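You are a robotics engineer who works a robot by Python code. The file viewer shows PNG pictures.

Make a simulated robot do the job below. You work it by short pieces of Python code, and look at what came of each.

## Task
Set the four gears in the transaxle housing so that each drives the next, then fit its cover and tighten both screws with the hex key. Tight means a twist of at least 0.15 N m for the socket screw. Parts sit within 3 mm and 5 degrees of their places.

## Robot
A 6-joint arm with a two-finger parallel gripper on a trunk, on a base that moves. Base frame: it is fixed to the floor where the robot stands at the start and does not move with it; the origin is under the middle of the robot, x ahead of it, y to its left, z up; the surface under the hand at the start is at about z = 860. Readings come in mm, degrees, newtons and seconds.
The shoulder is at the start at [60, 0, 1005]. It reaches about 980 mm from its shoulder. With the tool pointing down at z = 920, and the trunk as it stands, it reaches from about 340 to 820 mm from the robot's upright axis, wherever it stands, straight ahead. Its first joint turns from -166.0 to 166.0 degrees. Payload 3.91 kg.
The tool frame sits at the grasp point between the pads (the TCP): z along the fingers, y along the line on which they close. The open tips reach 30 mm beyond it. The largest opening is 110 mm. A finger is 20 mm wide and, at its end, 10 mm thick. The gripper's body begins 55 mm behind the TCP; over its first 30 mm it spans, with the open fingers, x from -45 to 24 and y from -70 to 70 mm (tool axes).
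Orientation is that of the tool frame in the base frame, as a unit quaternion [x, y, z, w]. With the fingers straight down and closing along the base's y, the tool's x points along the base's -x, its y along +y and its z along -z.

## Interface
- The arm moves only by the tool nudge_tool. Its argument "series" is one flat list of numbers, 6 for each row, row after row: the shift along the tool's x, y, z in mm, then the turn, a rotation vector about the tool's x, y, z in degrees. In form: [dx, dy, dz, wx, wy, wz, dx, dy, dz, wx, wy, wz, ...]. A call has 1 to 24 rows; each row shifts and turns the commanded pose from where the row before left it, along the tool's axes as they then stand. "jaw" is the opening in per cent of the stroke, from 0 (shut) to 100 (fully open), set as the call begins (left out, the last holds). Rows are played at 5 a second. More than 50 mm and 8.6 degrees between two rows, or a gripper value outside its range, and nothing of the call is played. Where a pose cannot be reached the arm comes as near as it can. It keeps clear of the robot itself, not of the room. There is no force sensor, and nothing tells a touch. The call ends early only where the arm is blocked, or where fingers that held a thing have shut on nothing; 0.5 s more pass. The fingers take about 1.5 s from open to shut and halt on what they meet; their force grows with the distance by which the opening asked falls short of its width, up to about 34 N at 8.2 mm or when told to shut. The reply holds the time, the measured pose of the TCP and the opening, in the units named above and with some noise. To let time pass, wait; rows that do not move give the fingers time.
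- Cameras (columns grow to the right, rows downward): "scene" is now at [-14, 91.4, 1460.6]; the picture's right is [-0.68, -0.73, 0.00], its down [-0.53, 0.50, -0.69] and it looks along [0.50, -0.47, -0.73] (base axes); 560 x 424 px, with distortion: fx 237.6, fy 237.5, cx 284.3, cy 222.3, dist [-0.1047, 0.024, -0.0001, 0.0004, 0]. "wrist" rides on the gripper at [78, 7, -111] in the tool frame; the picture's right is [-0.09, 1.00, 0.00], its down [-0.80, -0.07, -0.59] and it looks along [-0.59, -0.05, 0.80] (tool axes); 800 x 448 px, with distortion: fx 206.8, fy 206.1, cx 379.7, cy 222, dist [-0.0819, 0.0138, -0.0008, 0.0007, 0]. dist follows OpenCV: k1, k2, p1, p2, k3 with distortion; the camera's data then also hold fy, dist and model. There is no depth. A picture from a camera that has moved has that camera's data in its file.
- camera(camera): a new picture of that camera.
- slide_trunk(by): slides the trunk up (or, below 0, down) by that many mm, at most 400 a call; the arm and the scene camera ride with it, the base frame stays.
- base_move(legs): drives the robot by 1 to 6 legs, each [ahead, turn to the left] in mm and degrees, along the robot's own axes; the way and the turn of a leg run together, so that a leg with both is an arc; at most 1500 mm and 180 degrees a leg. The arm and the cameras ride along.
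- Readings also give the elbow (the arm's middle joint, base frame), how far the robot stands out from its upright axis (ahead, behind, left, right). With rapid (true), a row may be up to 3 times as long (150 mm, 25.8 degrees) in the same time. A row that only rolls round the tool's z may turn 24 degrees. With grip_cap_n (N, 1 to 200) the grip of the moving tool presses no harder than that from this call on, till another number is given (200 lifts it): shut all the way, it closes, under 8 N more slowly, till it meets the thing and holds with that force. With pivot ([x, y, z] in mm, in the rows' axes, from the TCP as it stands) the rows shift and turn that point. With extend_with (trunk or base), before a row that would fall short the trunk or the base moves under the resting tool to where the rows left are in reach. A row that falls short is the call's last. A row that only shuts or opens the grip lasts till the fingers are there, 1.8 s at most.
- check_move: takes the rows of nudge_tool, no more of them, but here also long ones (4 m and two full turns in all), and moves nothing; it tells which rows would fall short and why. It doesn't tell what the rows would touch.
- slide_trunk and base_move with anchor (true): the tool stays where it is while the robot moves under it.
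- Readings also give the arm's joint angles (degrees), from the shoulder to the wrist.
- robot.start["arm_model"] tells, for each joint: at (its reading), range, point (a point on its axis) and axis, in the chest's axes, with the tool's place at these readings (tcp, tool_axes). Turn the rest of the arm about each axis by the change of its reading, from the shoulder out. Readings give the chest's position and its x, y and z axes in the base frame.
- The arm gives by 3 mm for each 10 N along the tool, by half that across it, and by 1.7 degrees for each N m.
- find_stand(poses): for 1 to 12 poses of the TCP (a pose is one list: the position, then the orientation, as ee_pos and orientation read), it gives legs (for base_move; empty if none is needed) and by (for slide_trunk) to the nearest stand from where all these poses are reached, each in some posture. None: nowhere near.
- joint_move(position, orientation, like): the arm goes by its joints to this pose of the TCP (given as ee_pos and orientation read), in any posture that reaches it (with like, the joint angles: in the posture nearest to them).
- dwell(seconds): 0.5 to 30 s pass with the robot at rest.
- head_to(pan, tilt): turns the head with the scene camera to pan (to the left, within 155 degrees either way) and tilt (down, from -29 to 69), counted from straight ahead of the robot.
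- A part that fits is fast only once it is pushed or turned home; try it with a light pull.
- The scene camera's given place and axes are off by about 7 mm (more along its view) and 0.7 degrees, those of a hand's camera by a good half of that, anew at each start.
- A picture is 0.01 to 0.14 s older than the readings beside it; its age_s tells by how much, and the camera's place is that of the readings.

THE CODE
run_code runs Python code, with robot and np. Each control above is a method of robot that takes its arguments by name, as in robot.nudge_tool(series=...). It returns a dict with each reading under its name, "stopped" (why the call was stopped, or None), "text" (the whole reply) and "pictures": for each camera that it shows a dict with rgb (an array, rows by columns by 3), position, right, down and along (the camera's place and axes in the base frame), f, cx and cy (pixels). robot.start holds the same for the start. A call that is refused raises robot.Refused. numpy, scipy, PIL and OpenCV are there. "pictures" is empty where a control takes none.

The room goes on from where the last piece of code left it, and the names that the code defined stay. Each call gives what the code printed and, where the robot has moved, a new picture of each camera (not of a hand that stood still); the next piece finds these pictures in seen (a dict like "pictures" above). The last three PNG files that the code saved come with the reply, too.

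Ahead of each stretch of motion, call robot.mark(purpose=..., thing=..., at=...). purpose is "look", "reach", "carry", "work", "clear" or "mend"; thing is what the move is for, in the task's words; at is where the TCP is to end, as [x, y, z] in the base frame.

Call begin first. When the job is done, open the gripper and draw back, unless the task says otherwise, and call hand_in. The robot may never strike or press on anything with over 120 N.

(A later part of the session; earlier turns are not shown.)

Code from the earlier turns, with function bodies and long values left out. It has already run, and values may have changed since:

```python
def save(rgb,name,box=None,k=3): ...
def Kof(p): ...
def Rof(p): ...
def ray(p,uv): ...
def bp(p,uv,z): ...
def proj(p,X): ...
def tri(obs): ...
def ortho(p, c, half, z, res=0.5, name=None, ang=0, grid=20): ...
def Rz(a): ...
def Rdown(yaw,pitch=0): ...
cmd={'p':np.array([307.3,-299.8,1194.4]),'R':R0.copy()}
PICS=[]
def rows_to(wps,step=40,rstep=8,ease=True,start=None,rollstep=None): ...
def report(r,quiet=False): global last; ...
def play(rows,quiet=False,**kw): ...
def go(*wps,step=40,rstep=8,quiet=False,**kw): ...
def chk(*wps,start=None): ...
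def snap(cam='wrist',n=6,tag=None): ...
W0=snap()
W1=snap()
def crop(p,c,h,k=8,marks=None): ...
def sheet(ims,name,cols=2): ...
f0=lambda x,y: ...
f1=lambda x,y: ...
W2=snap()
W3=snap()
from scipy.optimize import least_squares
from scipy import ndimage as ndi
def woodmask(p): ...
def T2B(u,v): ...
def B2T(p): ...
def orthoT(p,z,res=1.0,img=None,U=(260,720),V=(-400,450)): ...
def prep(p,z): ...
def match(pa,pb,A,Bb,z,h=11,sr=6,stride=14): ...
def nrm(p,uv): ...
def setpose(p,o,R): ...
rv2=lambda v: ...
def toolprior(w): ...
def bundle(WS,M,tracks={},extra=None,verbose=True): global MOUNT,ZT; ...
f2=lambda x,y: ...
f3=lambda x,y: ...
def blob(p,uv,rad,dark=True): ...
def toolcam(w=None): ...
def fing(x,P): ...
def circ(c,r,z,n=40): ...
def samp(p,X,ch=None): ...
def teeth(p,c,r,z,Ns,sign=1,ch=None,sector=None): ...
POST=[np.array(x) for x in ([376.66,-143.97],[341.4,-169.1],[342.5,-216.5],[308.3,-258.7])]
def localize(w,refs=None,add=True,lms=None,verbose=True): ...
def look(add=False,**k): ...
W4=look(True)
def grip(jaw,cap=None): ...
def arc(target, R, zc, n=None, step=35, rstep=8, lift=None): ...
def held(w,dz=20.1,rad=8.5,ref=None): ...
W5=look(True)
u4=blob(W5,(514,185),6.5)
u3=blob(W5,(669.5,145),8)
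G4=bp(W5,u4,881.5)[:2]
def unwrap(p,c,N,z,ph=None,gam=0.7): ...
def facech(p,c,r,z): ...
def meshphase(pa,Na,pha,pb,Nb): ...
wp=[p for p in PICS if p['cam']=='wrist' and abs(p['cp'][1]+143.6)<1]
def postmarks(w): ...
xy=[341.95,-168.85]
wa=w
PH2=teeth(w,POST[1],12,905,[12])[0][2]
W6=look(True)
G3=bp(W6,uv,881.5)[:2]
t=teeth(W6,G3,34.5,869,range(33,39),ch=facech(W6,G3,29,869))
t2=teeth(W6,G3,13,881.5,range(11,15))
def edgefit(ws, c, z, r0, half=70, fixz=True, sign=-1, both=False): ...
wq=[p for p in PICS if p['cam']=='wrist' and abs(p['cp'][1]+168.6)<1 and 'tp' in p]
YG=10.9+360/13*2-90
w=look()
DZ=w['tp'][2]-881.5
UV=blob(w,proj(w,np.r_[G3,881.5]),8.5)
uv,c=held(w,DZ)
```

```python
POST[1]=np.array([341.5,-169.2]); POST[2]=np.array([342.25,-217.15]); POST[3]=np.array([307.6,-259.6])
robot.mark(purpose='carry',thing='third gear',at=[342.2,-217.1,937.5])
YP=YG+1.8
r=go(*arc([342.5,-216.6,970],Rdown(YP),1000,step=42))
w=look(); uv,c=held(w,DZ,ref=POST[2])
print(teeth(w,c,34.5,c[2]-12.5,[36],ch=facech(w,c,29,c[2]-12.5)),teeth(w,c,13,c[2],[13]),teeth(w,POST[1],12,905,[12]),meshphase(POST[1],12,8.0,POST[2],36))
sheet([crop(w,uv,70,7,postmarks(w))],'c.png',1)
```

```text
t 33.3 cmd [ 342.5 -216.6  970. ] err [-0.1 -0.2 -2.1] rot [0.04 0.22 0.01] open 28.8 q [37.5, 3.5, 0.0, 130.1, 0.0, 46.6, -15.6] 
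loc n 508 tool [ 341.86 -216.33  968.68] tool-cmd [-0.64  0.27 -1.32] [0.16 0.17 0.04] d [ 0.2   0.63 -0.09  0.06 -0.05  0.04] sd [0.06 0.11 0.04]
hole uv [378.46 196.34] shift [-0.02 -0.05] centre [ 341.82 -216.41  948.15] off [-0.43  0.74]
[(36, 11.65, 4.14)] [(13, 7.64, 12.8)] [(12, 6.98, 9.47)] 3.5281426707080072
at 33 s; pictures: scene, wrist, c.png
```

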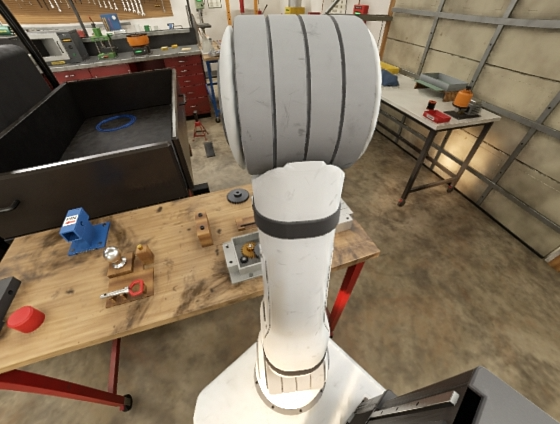

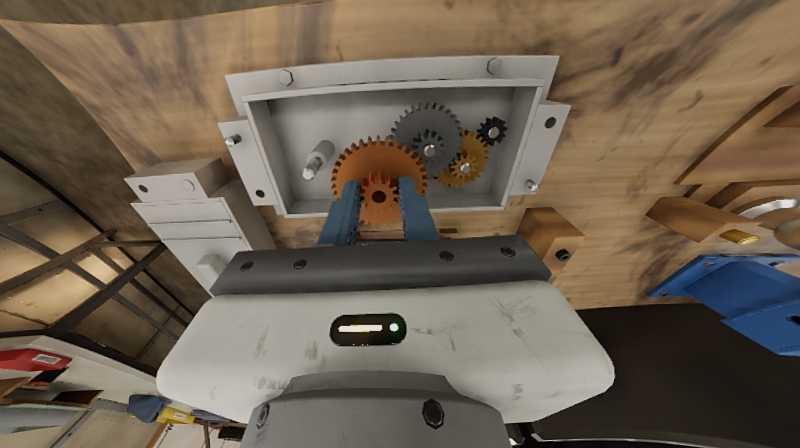

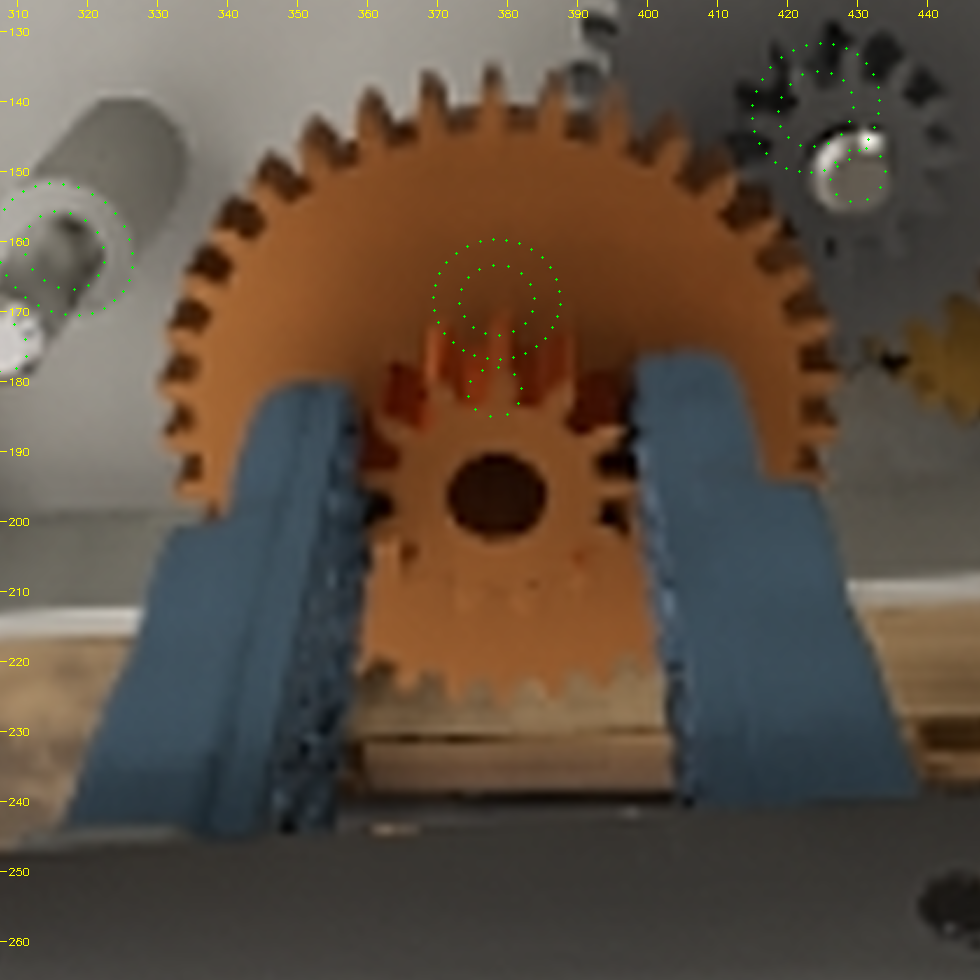

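```python
W7=w
xy=[342.9,-217.3]
r=go((xy+[966],Rdown(YP-0.9),5),(xy+[954],None,6),(xy+[947],None,3.5))
w=look(); wa=w
if w['tp'][2]-cmd['p'][2]<0.5:
    r=go((xy+[936.5],None,3.5)); w=look()
sheet([crop(wa,UV-[-10,20],58,7),crop(w,UV-[-10,20],58,7)],'c.png',2)
```

```text
t 34.6 cmd [ 342.9 -217.3  947. ] err [-0.4  0.1 -1.2] rot [0.16 0.2  0.08] open 28.8 q [37.6, 6.0, 0.0, 131.3, 0.0, 43.0, -14.9] 
loc n 425 tool [ 342.59 -217.62  947.03] tool-cmd [-0.31 -0.32  0.03] [0.2  0.25 0.21] d [ 0.47 -0.15  0.63  0.04 -0.02  0.04] sd [0.05 0.1  0.04]
t 35.5 cmd [ 342.9 -217.3  936.5] err [0.  0.  1.5] rot [0.05 0.22 0.08] open 29.3 q [37.6, 7.1, 0.0, 132.1, 0.0, 41.1, -14.9] 
loc n 378 tool [ 342.47 -217.56  936.7 ] tool-cmd [-0.43 -0.26  0.2 ] [0.14 0.18 0.21] d [ 0.13  0.05 -0.7   0.06 -0.03  0.09] sd [0.06 0.11 0.04]
at 35 s; pictures: scene, wrist, c.png
```

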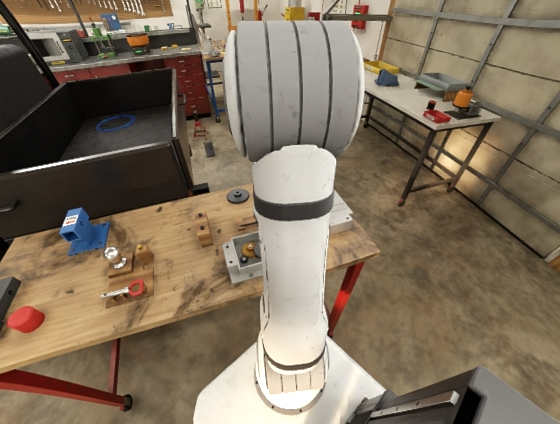

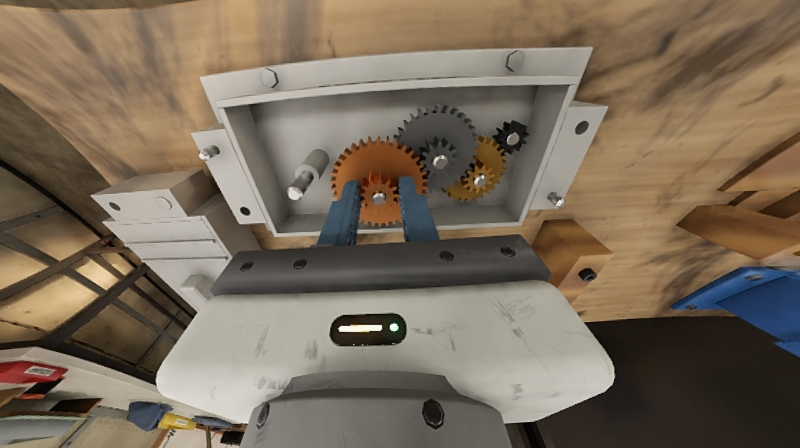

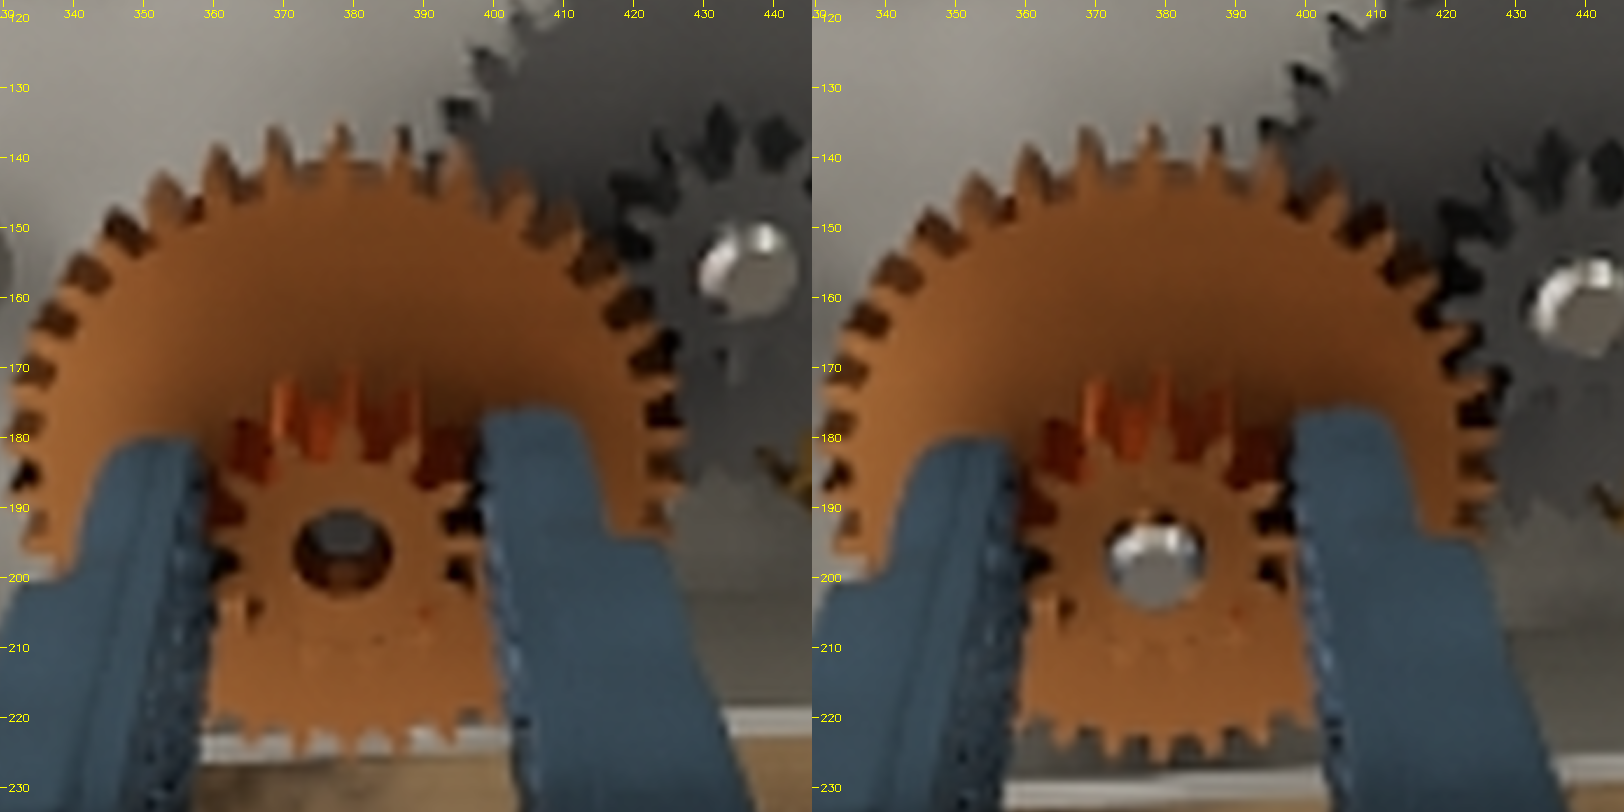

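```python
robot.mark(purpose='clear',thing='third gear',at=xy+[980])
r=grip(35)
w=look(); PH3=teeth(w,POST[2],13,917,[13])[0][2]; print(PH3,teeth(w,POST[2],34.5,904.5,[36],ch=facech(w,POST[2],29,904.5)))
u4b=blob(W6,proj(W6,np.r_[G4,881.5]),6); X,e=tri([(W5,u4),(W6,u4b)]); print(X,e); G4=X[:2]
robot.mark(purpose='reach',thing='fourth gear',at=[G4[0],G4[1],902])
A=arc([G4[0]+.7,G4[1]+.5,938],Rdown(-24),982,step=45); k=int(np.argmin([abs(a[0][0]-470) for a in A]))+1
r=go(*A[:k]); W8=look(True)
r=go(*A[k:],jaw=42); W9=look(True)
uv=blob(W9,proj(W9,np.r_[G4,881.4]),7); X,e=tri([(W5,u4),(W6,u4b),(W9,uv)]); print(X,e,bp(W9,uv,881.5)); G4=bp(W9,uv,X[2])[:2]
t=teeth(W9,G4,40.5,869,range(39,45),ch=facech(W9,G4,35,869)); print(t)
sheet([crop(W9,uv-[0,10],55,8),crop(W8,proj(W8,[462,-245,880]),88,5)],'c.png',2)
sheet([unwrap(W9,G4,t[0][0],869,t[0][2])],'u.png',1)
```

```text
t 36.1 cmd [ 342.9 -217.3  936.5] err [ 0.2 -0.1  1.3] rot [0.05 0.22 0.08] open 38.2 q [37.6, 7.1, 0.0, 132.1, 0.0, 41.0, -14.9] 
loc n 377 tool [ 342.62 -217.65  936.49] tool-cmd [-0.28 -0.35 -0.01] [0.11 0.15 0.21] d [ 0.09  0.03 -0.69  0.05 -0.04  0.09] sd [0.06 0.11 0.04]
12.04 [(36, 7.91, 3.59)]
[ 624.21092109 -274.65320668  879.8701494 ] [array([0. , 0.1]), array([-0. , -0.1])]
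t 37.6 cmd [ 462.6 -241.4  982. ] err [-0.  -0.8 -0.7] rot [0.14 0.09 0.26] open 38.2 q [31.1, 16.8, 0.0, 109.8, -0.1, 53.6, -7.9] 
loc n 539 tool [ 462.02 -242.63  981.65] tool-cmd [-0.62 -1.19 -0.35] [0.07 0.21 0.2 ] d [-0.25  0.11 -0.6  -0.03  0.1  -0.05] sd [0.06 0.09 0.06]
t 39.5 cmd [ 624.9 -274.2  938. ] err [-0.7 -0.1 -1.6] rot [0.02 0.11 0.35] open 46.0 q [25.9, 39.8, 0.0, 79.1, 0.0, 61.2, -2.3] 
loc n 557 tool [ 622.72 -274.2   937.04] tool-cmd [-2.19 -0.05 -0.96] [0.04 0.11 0.3 ] d [-0.74 -0.31 -0.18  0.03  0.03 -0.05] sd [0.07 0.07 0.06]
[ 624.09043299 -274.67322297  879.8560813 ] [array([-0.,  0.]), array([-0.1, -0.2]), array([0.1, 0.2])] [ 623.21758558 -274.30818084  881.5       ]
[(42, 16.16, 0.58), (39, 4.52, 3.21)]
at 40 s; pictures: scene, wrist, c.png, u.png
```

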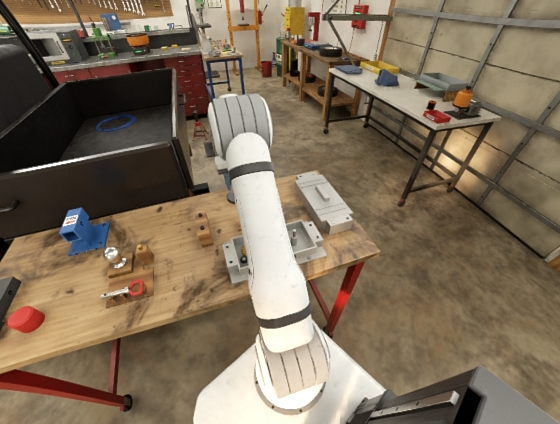

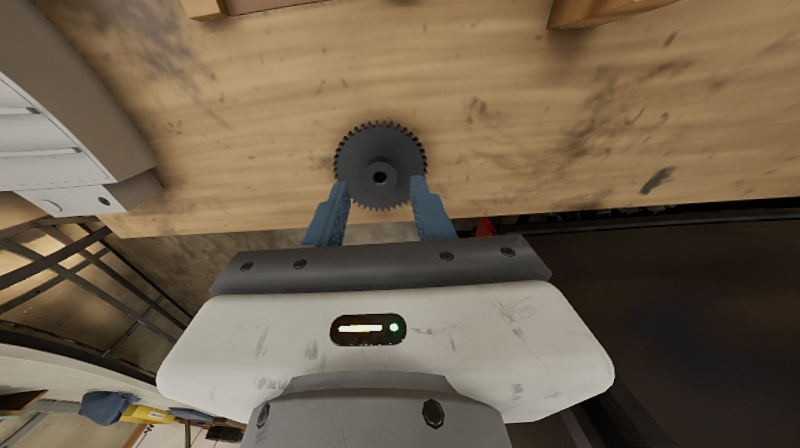

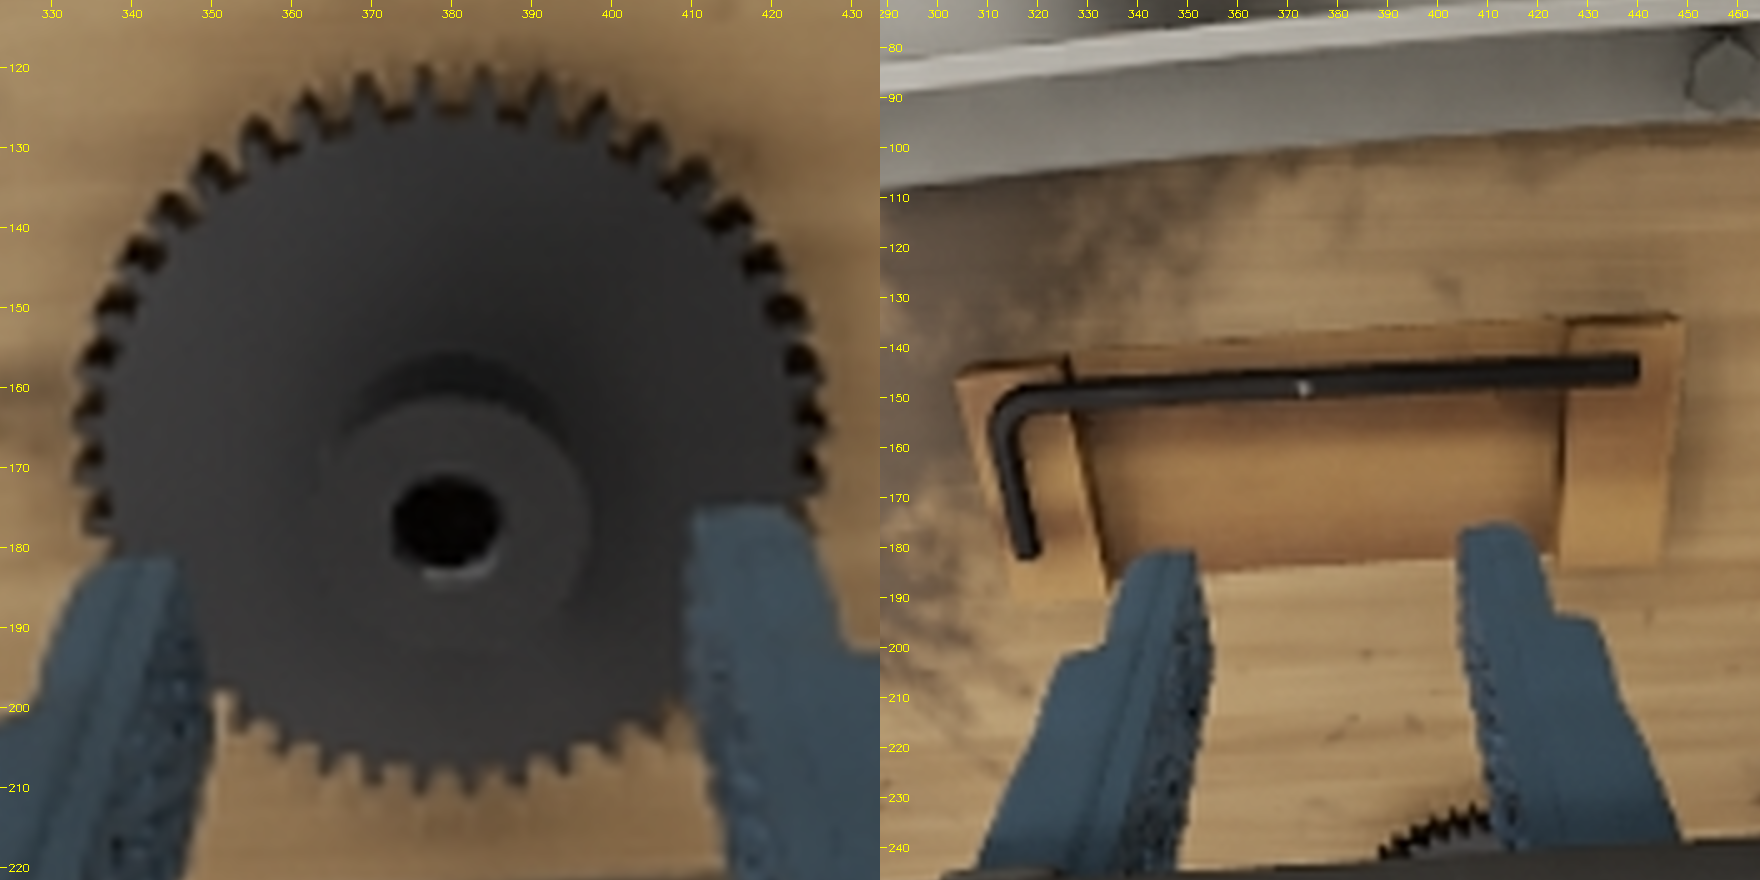

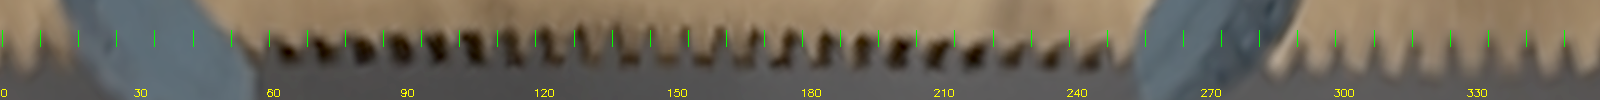

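```python
r=go(([G4[0]+1.7,G4[1]+.1,912],Rdown(-24),14),([G4[0]+1.7,G4[1]+.1,902.5],None,11))
w=look(True); print('gear in tool',(w['tR'].T@(np.r_[G4,879.9]-w['tp'])).round(2))
r=grip(0,26)
w=look(); DZ=w['tp'][2]-879.9; ZG=w['tp'][2]; UV=blob(w,proj(w,np.r_[G4,879.9]),9.5); uv,c=held(w,DZ,9.5)
ph=teeth(w,c,40.5,869,[42],ch=facech(w,c,35,869))[0][2]; want=meshphase(POST[2],13,12.0,POST[3],42); pt=360/42
dy=(want-ph+pt/2)%pt-pt/2; print(ph,want,dy)
if 24<r['opening']<34:
    robot.mark(purpose='carry',thing='fourth gear',at=[307.6,-259.6,949])
    YP=-24+dy
    r=go(*arc([308.2,-259.3,982.5],Rdown(YP),998,step=42))
    w=look(); uv,c=held(w,DZ,9.5,ref=POST[3]); W10=w
    print(teeth(w,c,40.5,c[2]-10.9,[42],ch=facech(w,c,35,c[2]-10.9)),teeth(w,POST[2],13,917,[13]))
    sheet([crop(w,uv,70,7,np.vstack([postmarks(w),proj(w,circ(c,44,c[2]-10.9,60))]))],'c.png',1)
```

```text
t 40.6 cmd [ 625.6 -274.6  902.5] err [ 1.6 -1.3 -1.1] rot [ 0.    0.   -0.24] open 46.0 q [25.9, 42.3, 0.0, 80.3, 0.0, 57.3, -1.8] 
loc n 614 tool [ 624.39 -275.13  902.01] tool-cmd [-1.16 -0.56 -0.49] [ 0.    0.04 -0.2 ] d [-1.77 -0.01  0.75  0.01  0.05  0.  ] sd [0.04 0.05 0.04]
gear in tool [ 0.66  0.2  22.11]
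t 42.3 cmd [ 625.6 -274.6  902.5] err [ 1.4 -0.5 -2.4] rot [ 0.14  0.09 -0.24] open 29.7 q [25.9, 42.5, 0.0, 80.2, 0.0, 57.4, -1.7] 
loc n 775 tool [ 624.89 -275.04  900.95] tool-cmd [-0.66 -0.47 -1.55] [ 0.09  0.18 -0.19] d [-0.96  0.62  0.29  0.01  0.03 -0.02] sd [0.04 0.05 0.04]
hole uv [378.5  195.36] shift [0. 0.] centre [ 624.4  -274.88  879.9 ] 
0.49 2.7791500438719936 2.2891500438719934
t 45.6 cmd [ 308.2 -259.3  982.5] err [-3.4  0.2  0. ] rot [ 0.07 -0.25  0.15] open 29.6 q [46.7, 2.1, 0.0, 129.1, 0.2, 48.7, -25.3] 
loc n 496 tool [ 305.11 -259.12  982.33] tool-cmd [-3.09  0.18 -0.17] [ 0.09 -0.17  0.19] d [ 0.22  0.37 -0.18 -0.03  0.    0.02] sd [0.07 0.12 0.07]
hole uv [378.21 195.66] shift [-0.29  0.31] centre [ 304.87 -259.27  961.28] off [-2.73  0.33]
[(42, 10.65, 2.91)] [(13, 2.97, 10.71)]
at 46 s; pictures: scene, wrist, c.png
```

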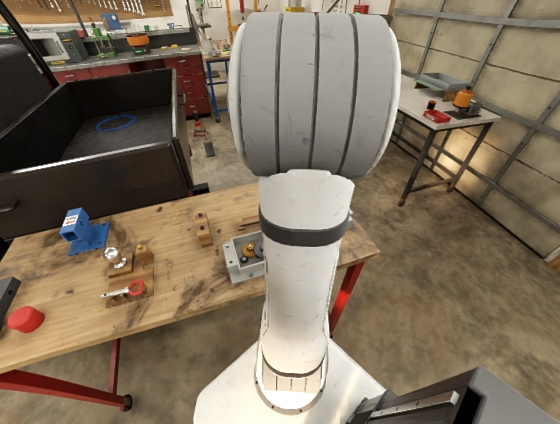

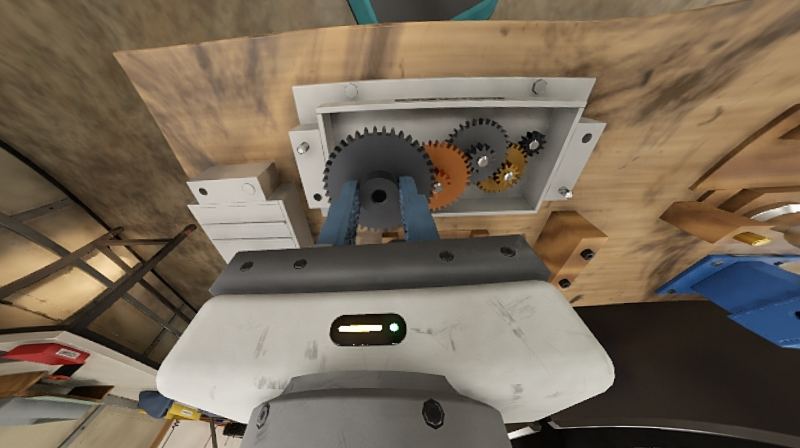

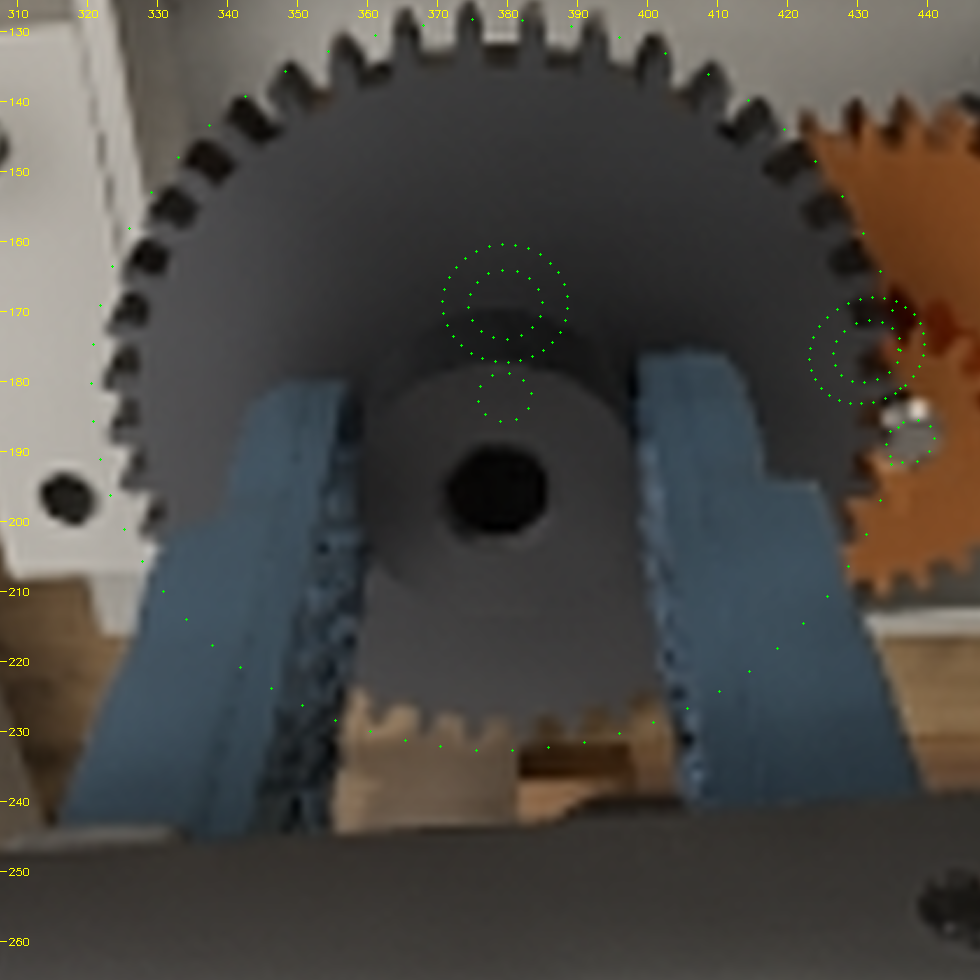

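```python
xy=[310.7,-259.6]
r=go((xy+[979.5],None,5))
w=look(); uv,c=held(w,DZ,9.5,ref=POST[3])
off=c[:2]-POST[3]
if np.linalg.norm(off)<1.3:
    xy=list(np.array(xy)-0.8*off)
    r=go((xy+[976],None,5),(xy+[965],None,6),(xy+[957.5],None,3.8))
    w=look(); wa=w
    if w['tp'][2]-cmd['p'][2]<1.0:
        r=go((xy+[947.0],None,3.5)); w=look()
    sheet([crop(wa,UV-[-10,20],58,7),crop(w,UV-[-10,20],58,7)],'c.png',2)
```

```text
t 46.4 cmd [ 310.7 -259.6  979.5] err [-1.5  0.2 -0.4] rot [ 0.07 -0.25  0.04] open 29.6 q [46.3, 2.7, 0.0, 128.9, 0.2, 48.2, -24.9] 
loc n 489 tool [ 308.73 -259.01  979.25] tool-cmd [-1.97  0.59 -0.25] [ 0.08 -0.2   0.18] d [ 0.44  0.14 -0.17 -0.01  0.01  0.1 ] sd [0.07 0.12 0.07]
hole uv [378.23 195.64] shift [-0.26  0.28] centre [ 308.49 -259.15  958.2 ] off [0.89 0.45]
t 47.7 cmd [ 310.  -260.   957.5] err [-1.3 -0.4 -1.3] rot [-0.02 -0.11  0.28] open 29.6 q [46.3, 5.0, 0.0, 130.4, 0.0, 44.5, -24.8] 
loc n 406 tool [ 308.23 -260.25  957.4 ] tool-cmd [-1.76 -0.29 -0.1 ] [-0.01 -0.02  0.17] d [ 0.16  0.22  0.25 -0.02  0.01 -0.01] sd [0.06 0.12 0.07]
t 48.6 cmd [ 310. -260.  947.] err [-1.4 -0.9  0.5] rot [0.02 0.11 0.15] open 29.6 q [46.4, 6.2, 0.0, 131.0, 0.0, 42.9, -24.8] 
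loc n 366 tool [ 308.2  -260.25  947.55] tool-cmd [-1.79 -0.29  0.55] [ 0.11 -0.01  0.17] d [ 0.48  0.62 -0.62  0.06 -0.07  0.03] sd [0.06 0.12 0.07]
at 49 s; pictures: scene, wrist, c.png
```

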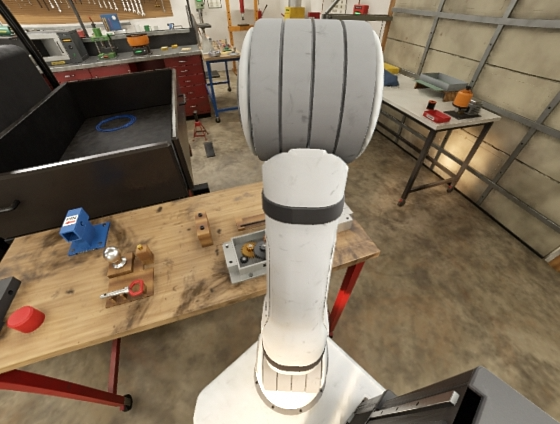

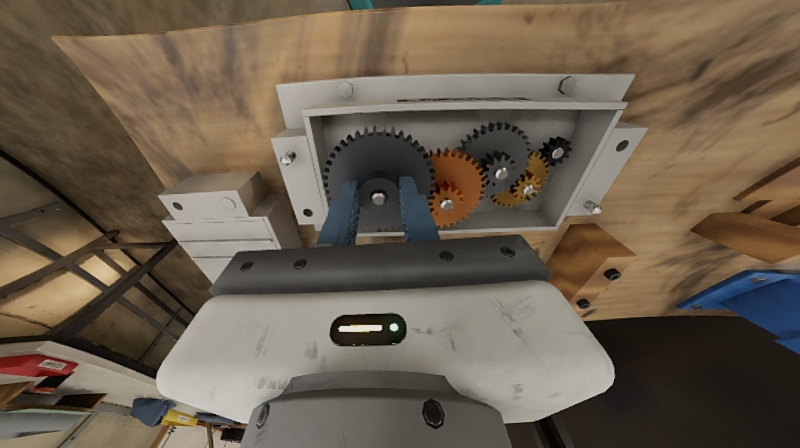

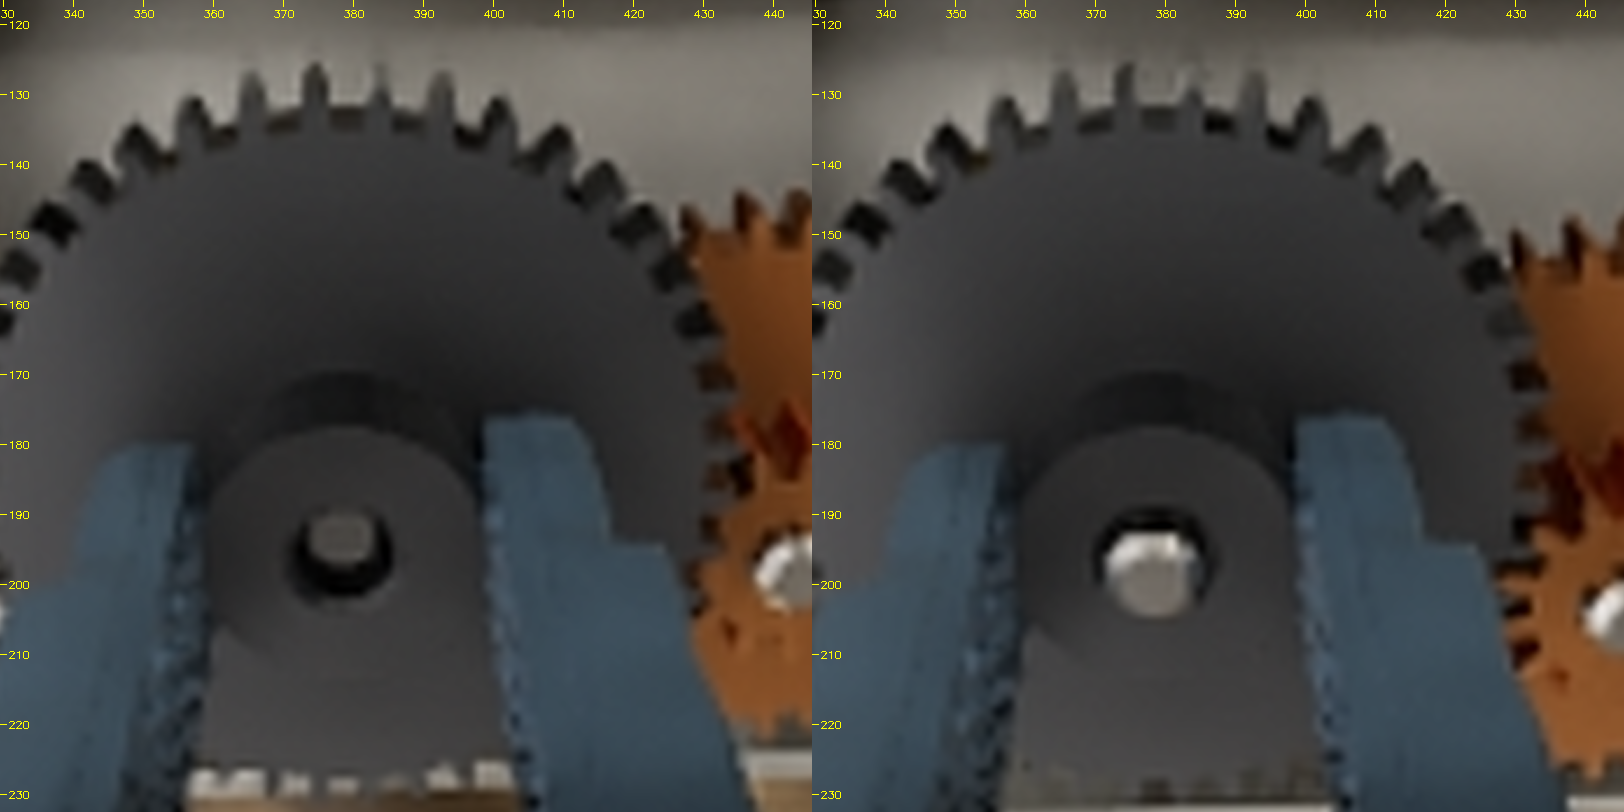

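```python
W11=w
ALL=[p for p in PICS if p['cam']=='wrist' and 'tp' in p]
def autotri(X,rmm,ws,verbose=True):
    obs=[]
    for w in ws:
        uv=proj(w,X); rp=np.linalg.norm(proj(w,circ(X,rmm,X[2],16))-uv,axis=1).max()
        obs.append((w,blob(w,uv,rp+1)))
    X,e=tri(obs)
    if verbose: print(X.round(2),np.ravel(e))
    return X
Xn,e=tri([(W0,f0(168,246)),(W11,(178,206)),(W10,(203,191.5))]); print(Xn,e)
Xf,e=tri([(W5,(226.5,205.5)),(W9,(104,201)),(W6,(31,232))]); print(Xf,e)
CN=autotri(Xn,4.6,[W0,W7,W10,W11]); CF=autotri(Xf,4.6,[W5,W9])
HA=autotri(np.array([367.24,-67.37,897.7]),4.6,[W1,W2,W3,W4,wp[0],W7,W10,W11]); HB=autotri(np.array([308.4,-335.8,897.7]),4.6,[W0,W1,W2,wp[0],W7,W11])
print(np.linalg.norm(CN-CF),np.linalg.norm(HA-HB),np.degrees(np.arctan2(*(CF-CN)[1::-1])),np.degrees(np.arctan2(*(HA-HB)[1::-1])))
HC=(HA+HB)/2; CC=(CN+CF)/2; print(HC,CC)
dA=np.array([418.26,-90.66]); dB=2*HC[:2]-dA
mk=lambda w,d:proj(w,np.vstack([circ(d,4,897.7,20),circ(d,2.5,911,12)]))
sheet([crop(q,proj(q,np.r_[d,903]),16,12,mk(q,d)) for d,qs in ((dA,(W2,wp[0],W7,W11)),(dB,(W1,W7,W10,W11))) for q in qs],'d.png',4)
sheet([ortho(W11,CN[:2]+[20,20],70,CN[2],0.2,grid=20),ortho(W5,CF[:2]-[20,20],70,CF[2],0.2,grid=20),ortho(W0,CC[:2],175,CF[2],0.5,grid=50),ortho(W1,CC[:2],175,CF[2],0.5,grid=50)],'g.png',2)
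```

```text
[ 242.16113782 -445.0259801   900.92143176] [array([0.1, 0.3]), array([-0.4, -0.2]), array([ 0. , -0.2])]
[ 510.03788665 -503.42318924  901.25744998] [array([-0.1, -0.1]), array([0.2, 0. ]), array([-0.1,  0.1])]
[ 241.89 -444.61  901.45] [-0.  -0.1  0.1  0.1  0.1  0.  -0.   0. ]
[ 509.84 -503.05  901.6 ] [ 0.  -0.1  0.   0.1]
[367.26 -67.4  897.53] [-0.   0.   0.1 -0.   0.   0.  -0.1 -0.2 -0.   0.2  0.  -0.   0.1 -0.1
 -0.1  0. ]
[ 308.36 -335.88  897.52] [-0.  -0.  -0.   0.   0.  -0.1 -0.  -0.   0.   0.   0.   0.1]
274.2445064214485 274.8604089832525 -12.30330728884098 77.62683920904891
[ 337.81138186 -201.63840095  897.52444054] [ 375.86777977 -473.8290127   901.52555836]
at 49 s; pictures: d.png, g.png
```

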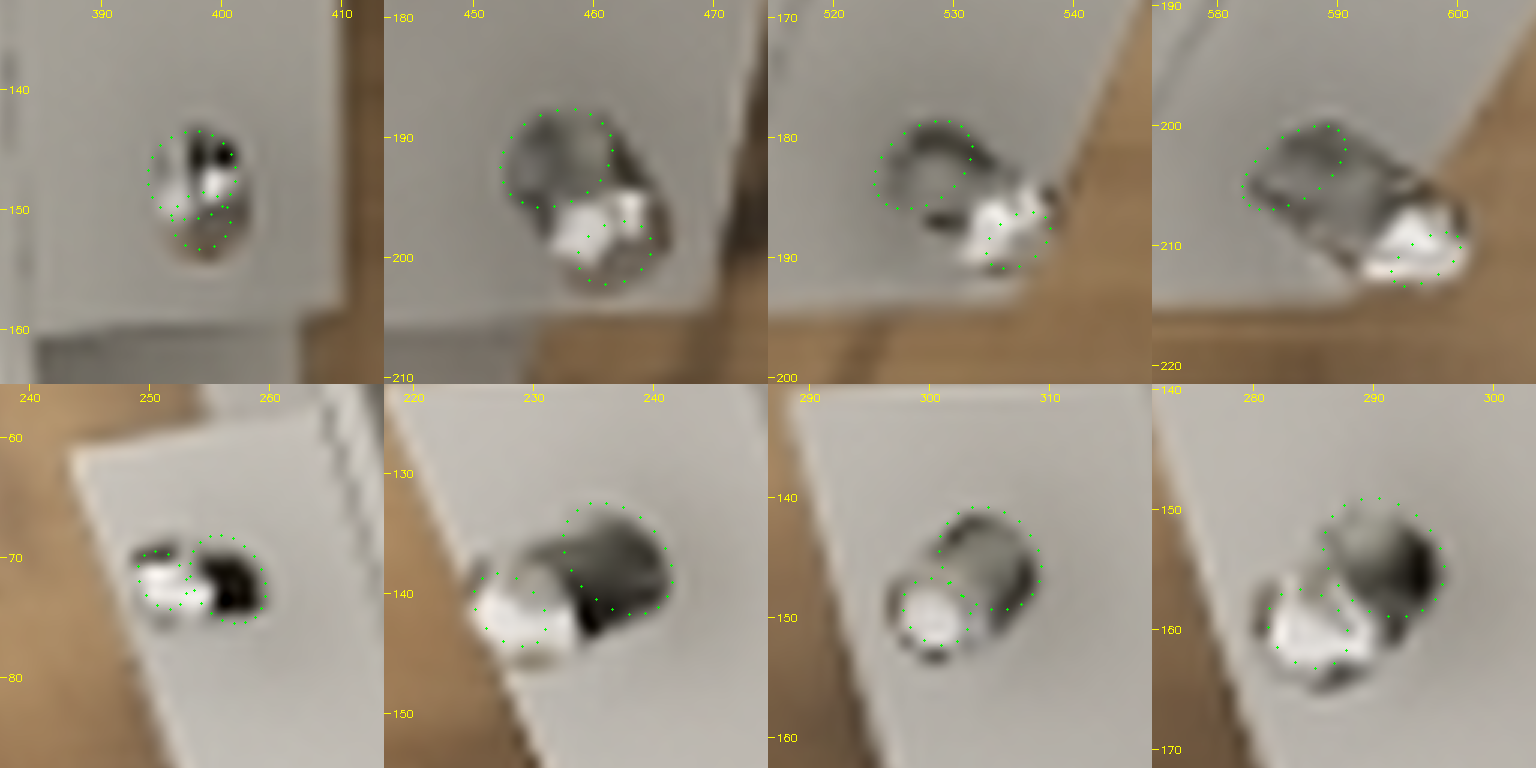

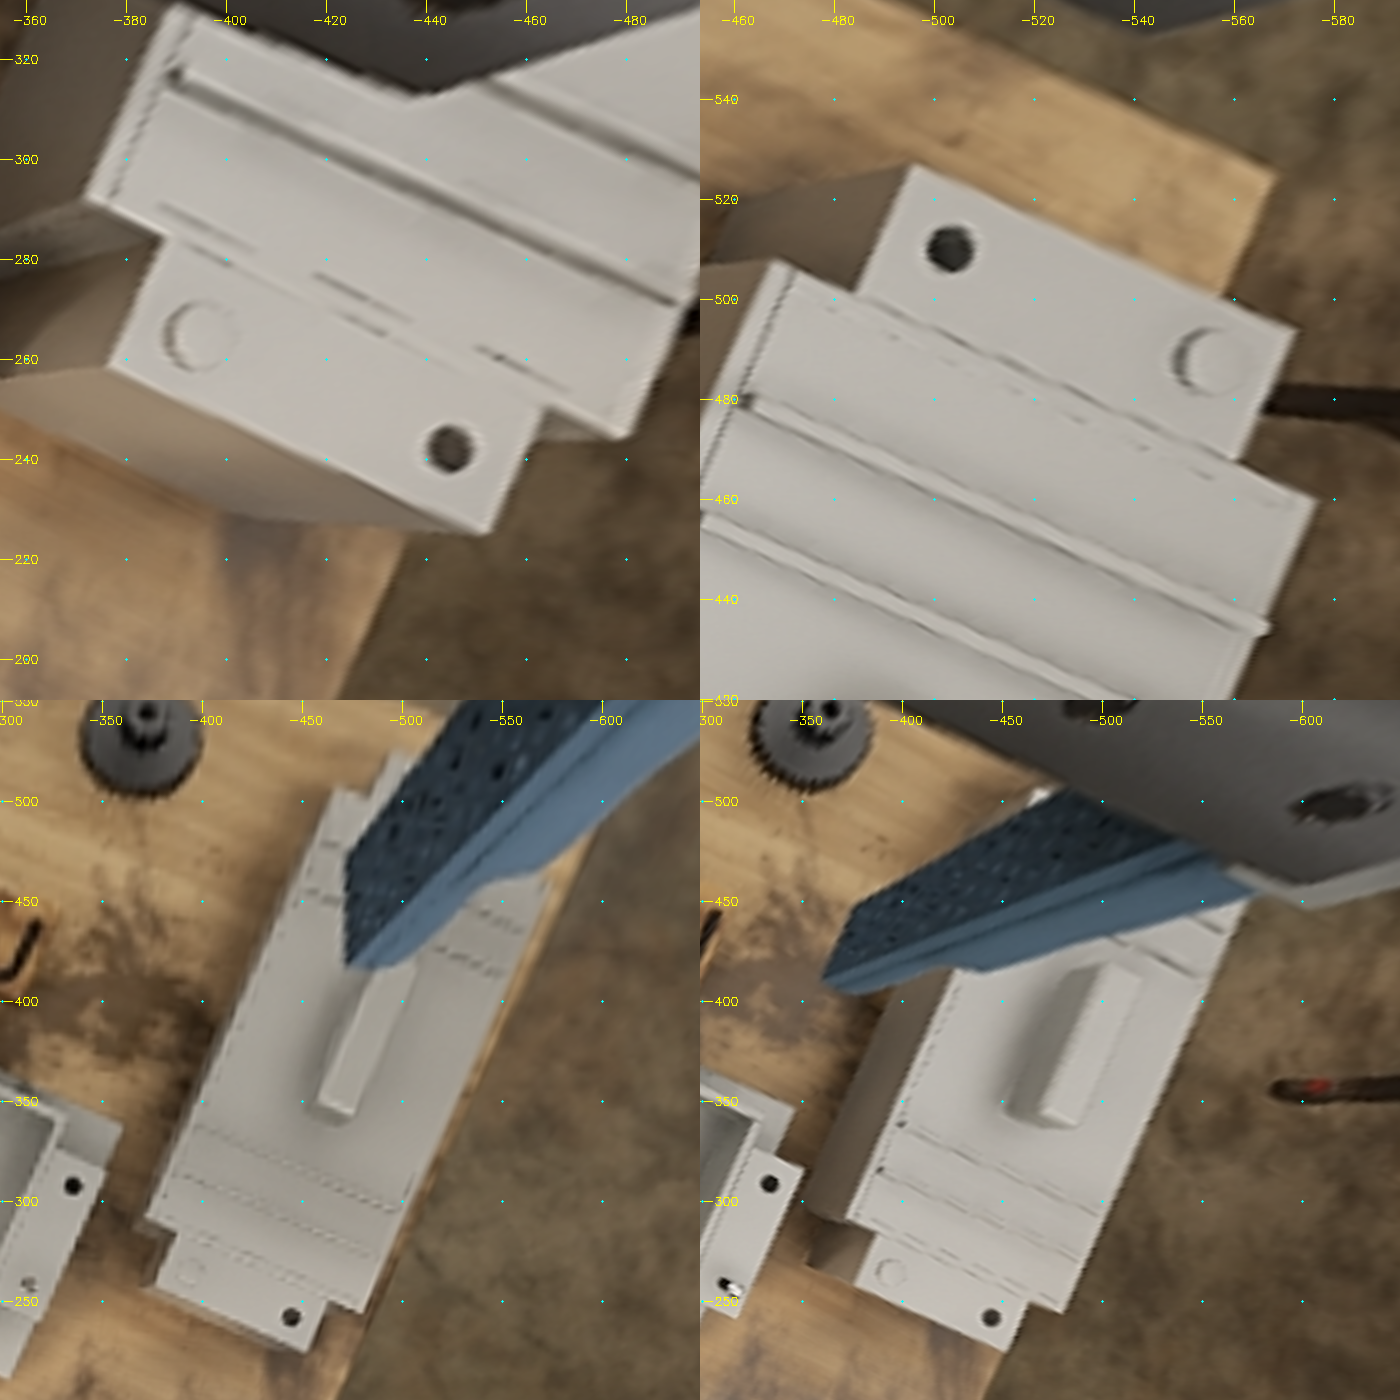

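```python
robot.mark(purpose='clear',thing='fourth gear',at=xy+[985])
r=grip(37)
robot.mark(purpose='reach',thing='cover',at=[CC[0],CC[1],936])
A=arc([CC[0]+1.2,CC[1]+.6,968],Rdown(-24),995,step=42)
k=3; print([a[0].round() for a in A])
r=go(*A[:k]); W12=look(True)
r=go(*A[k:]); W13=look(True)
save(W12['rgb'],'w.png',(280,60,680,250),4)
sheet([ortho(W13,CC[:2],110,901.5,0.25,grid=20),ortho(W13,CC[:2],55,923,0.125,grid=10)],'g.png',2)
```

```text
t 49.8 cmd [ 310. -260.  947.] err [ 0.6 -1.1  0.9] rot [-0.09  0.13  0.15] open 40.4 q [46.3, 6.3, 0.0, 130.9, 0.1, 42.8, -24.8] 
[array([ 310., -260.,  967.]), array([ 312., -268.,  992.]), array([ 323., -301.,  995.]), array([ 334., -337.,  995.]), array([ 346., -376.,  995.]), array([ 358., -413.,  995.]), array([ 368., -446.,  995.]), array([ 376., -471.,  987.]), array([ 377., -473.,  968.])]
t 51.1 cmd [ 322.7 -300.5  995. ] err [-0.8 -1.6 -0.4] rot [ 0.11 -0.02  0.12] open 40.4 q [49.1, 6.7, 0.0, 121.3, 0.1, 52.0, -27.1] 
loc n 455 tool [ 321.55 -300.98  994.17] tool-cmd [-1.19 -0.48 -0.83] [ 0.09 -0.08  0.21] d [-0.37  1.23 -0.17 -0.   -0.07  0.07] sd [0.06 0.07 0.06]
t 52.7 cmd [ 377.1 -473.2  968. ] err [-2.1 -2.6 -2.8] rot [0.25 0.06 0.21] open 40.4 q [56.4, 30.5, 0.0, 90.6, 0.1, 59.1, -32.7] 
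loc n 568 tool [ 375.51 -474.67  966.22] tool-cmd [-1.56 -1.44 -1.78] [0.24 0.11 0.23] d [ 0.75  1.04  0.28 -0.04 -0.01  0.  ] sd [0.15 0.09 0.2 ]
at 53 s; pictures: scene, wrist, w.png, g.png
```

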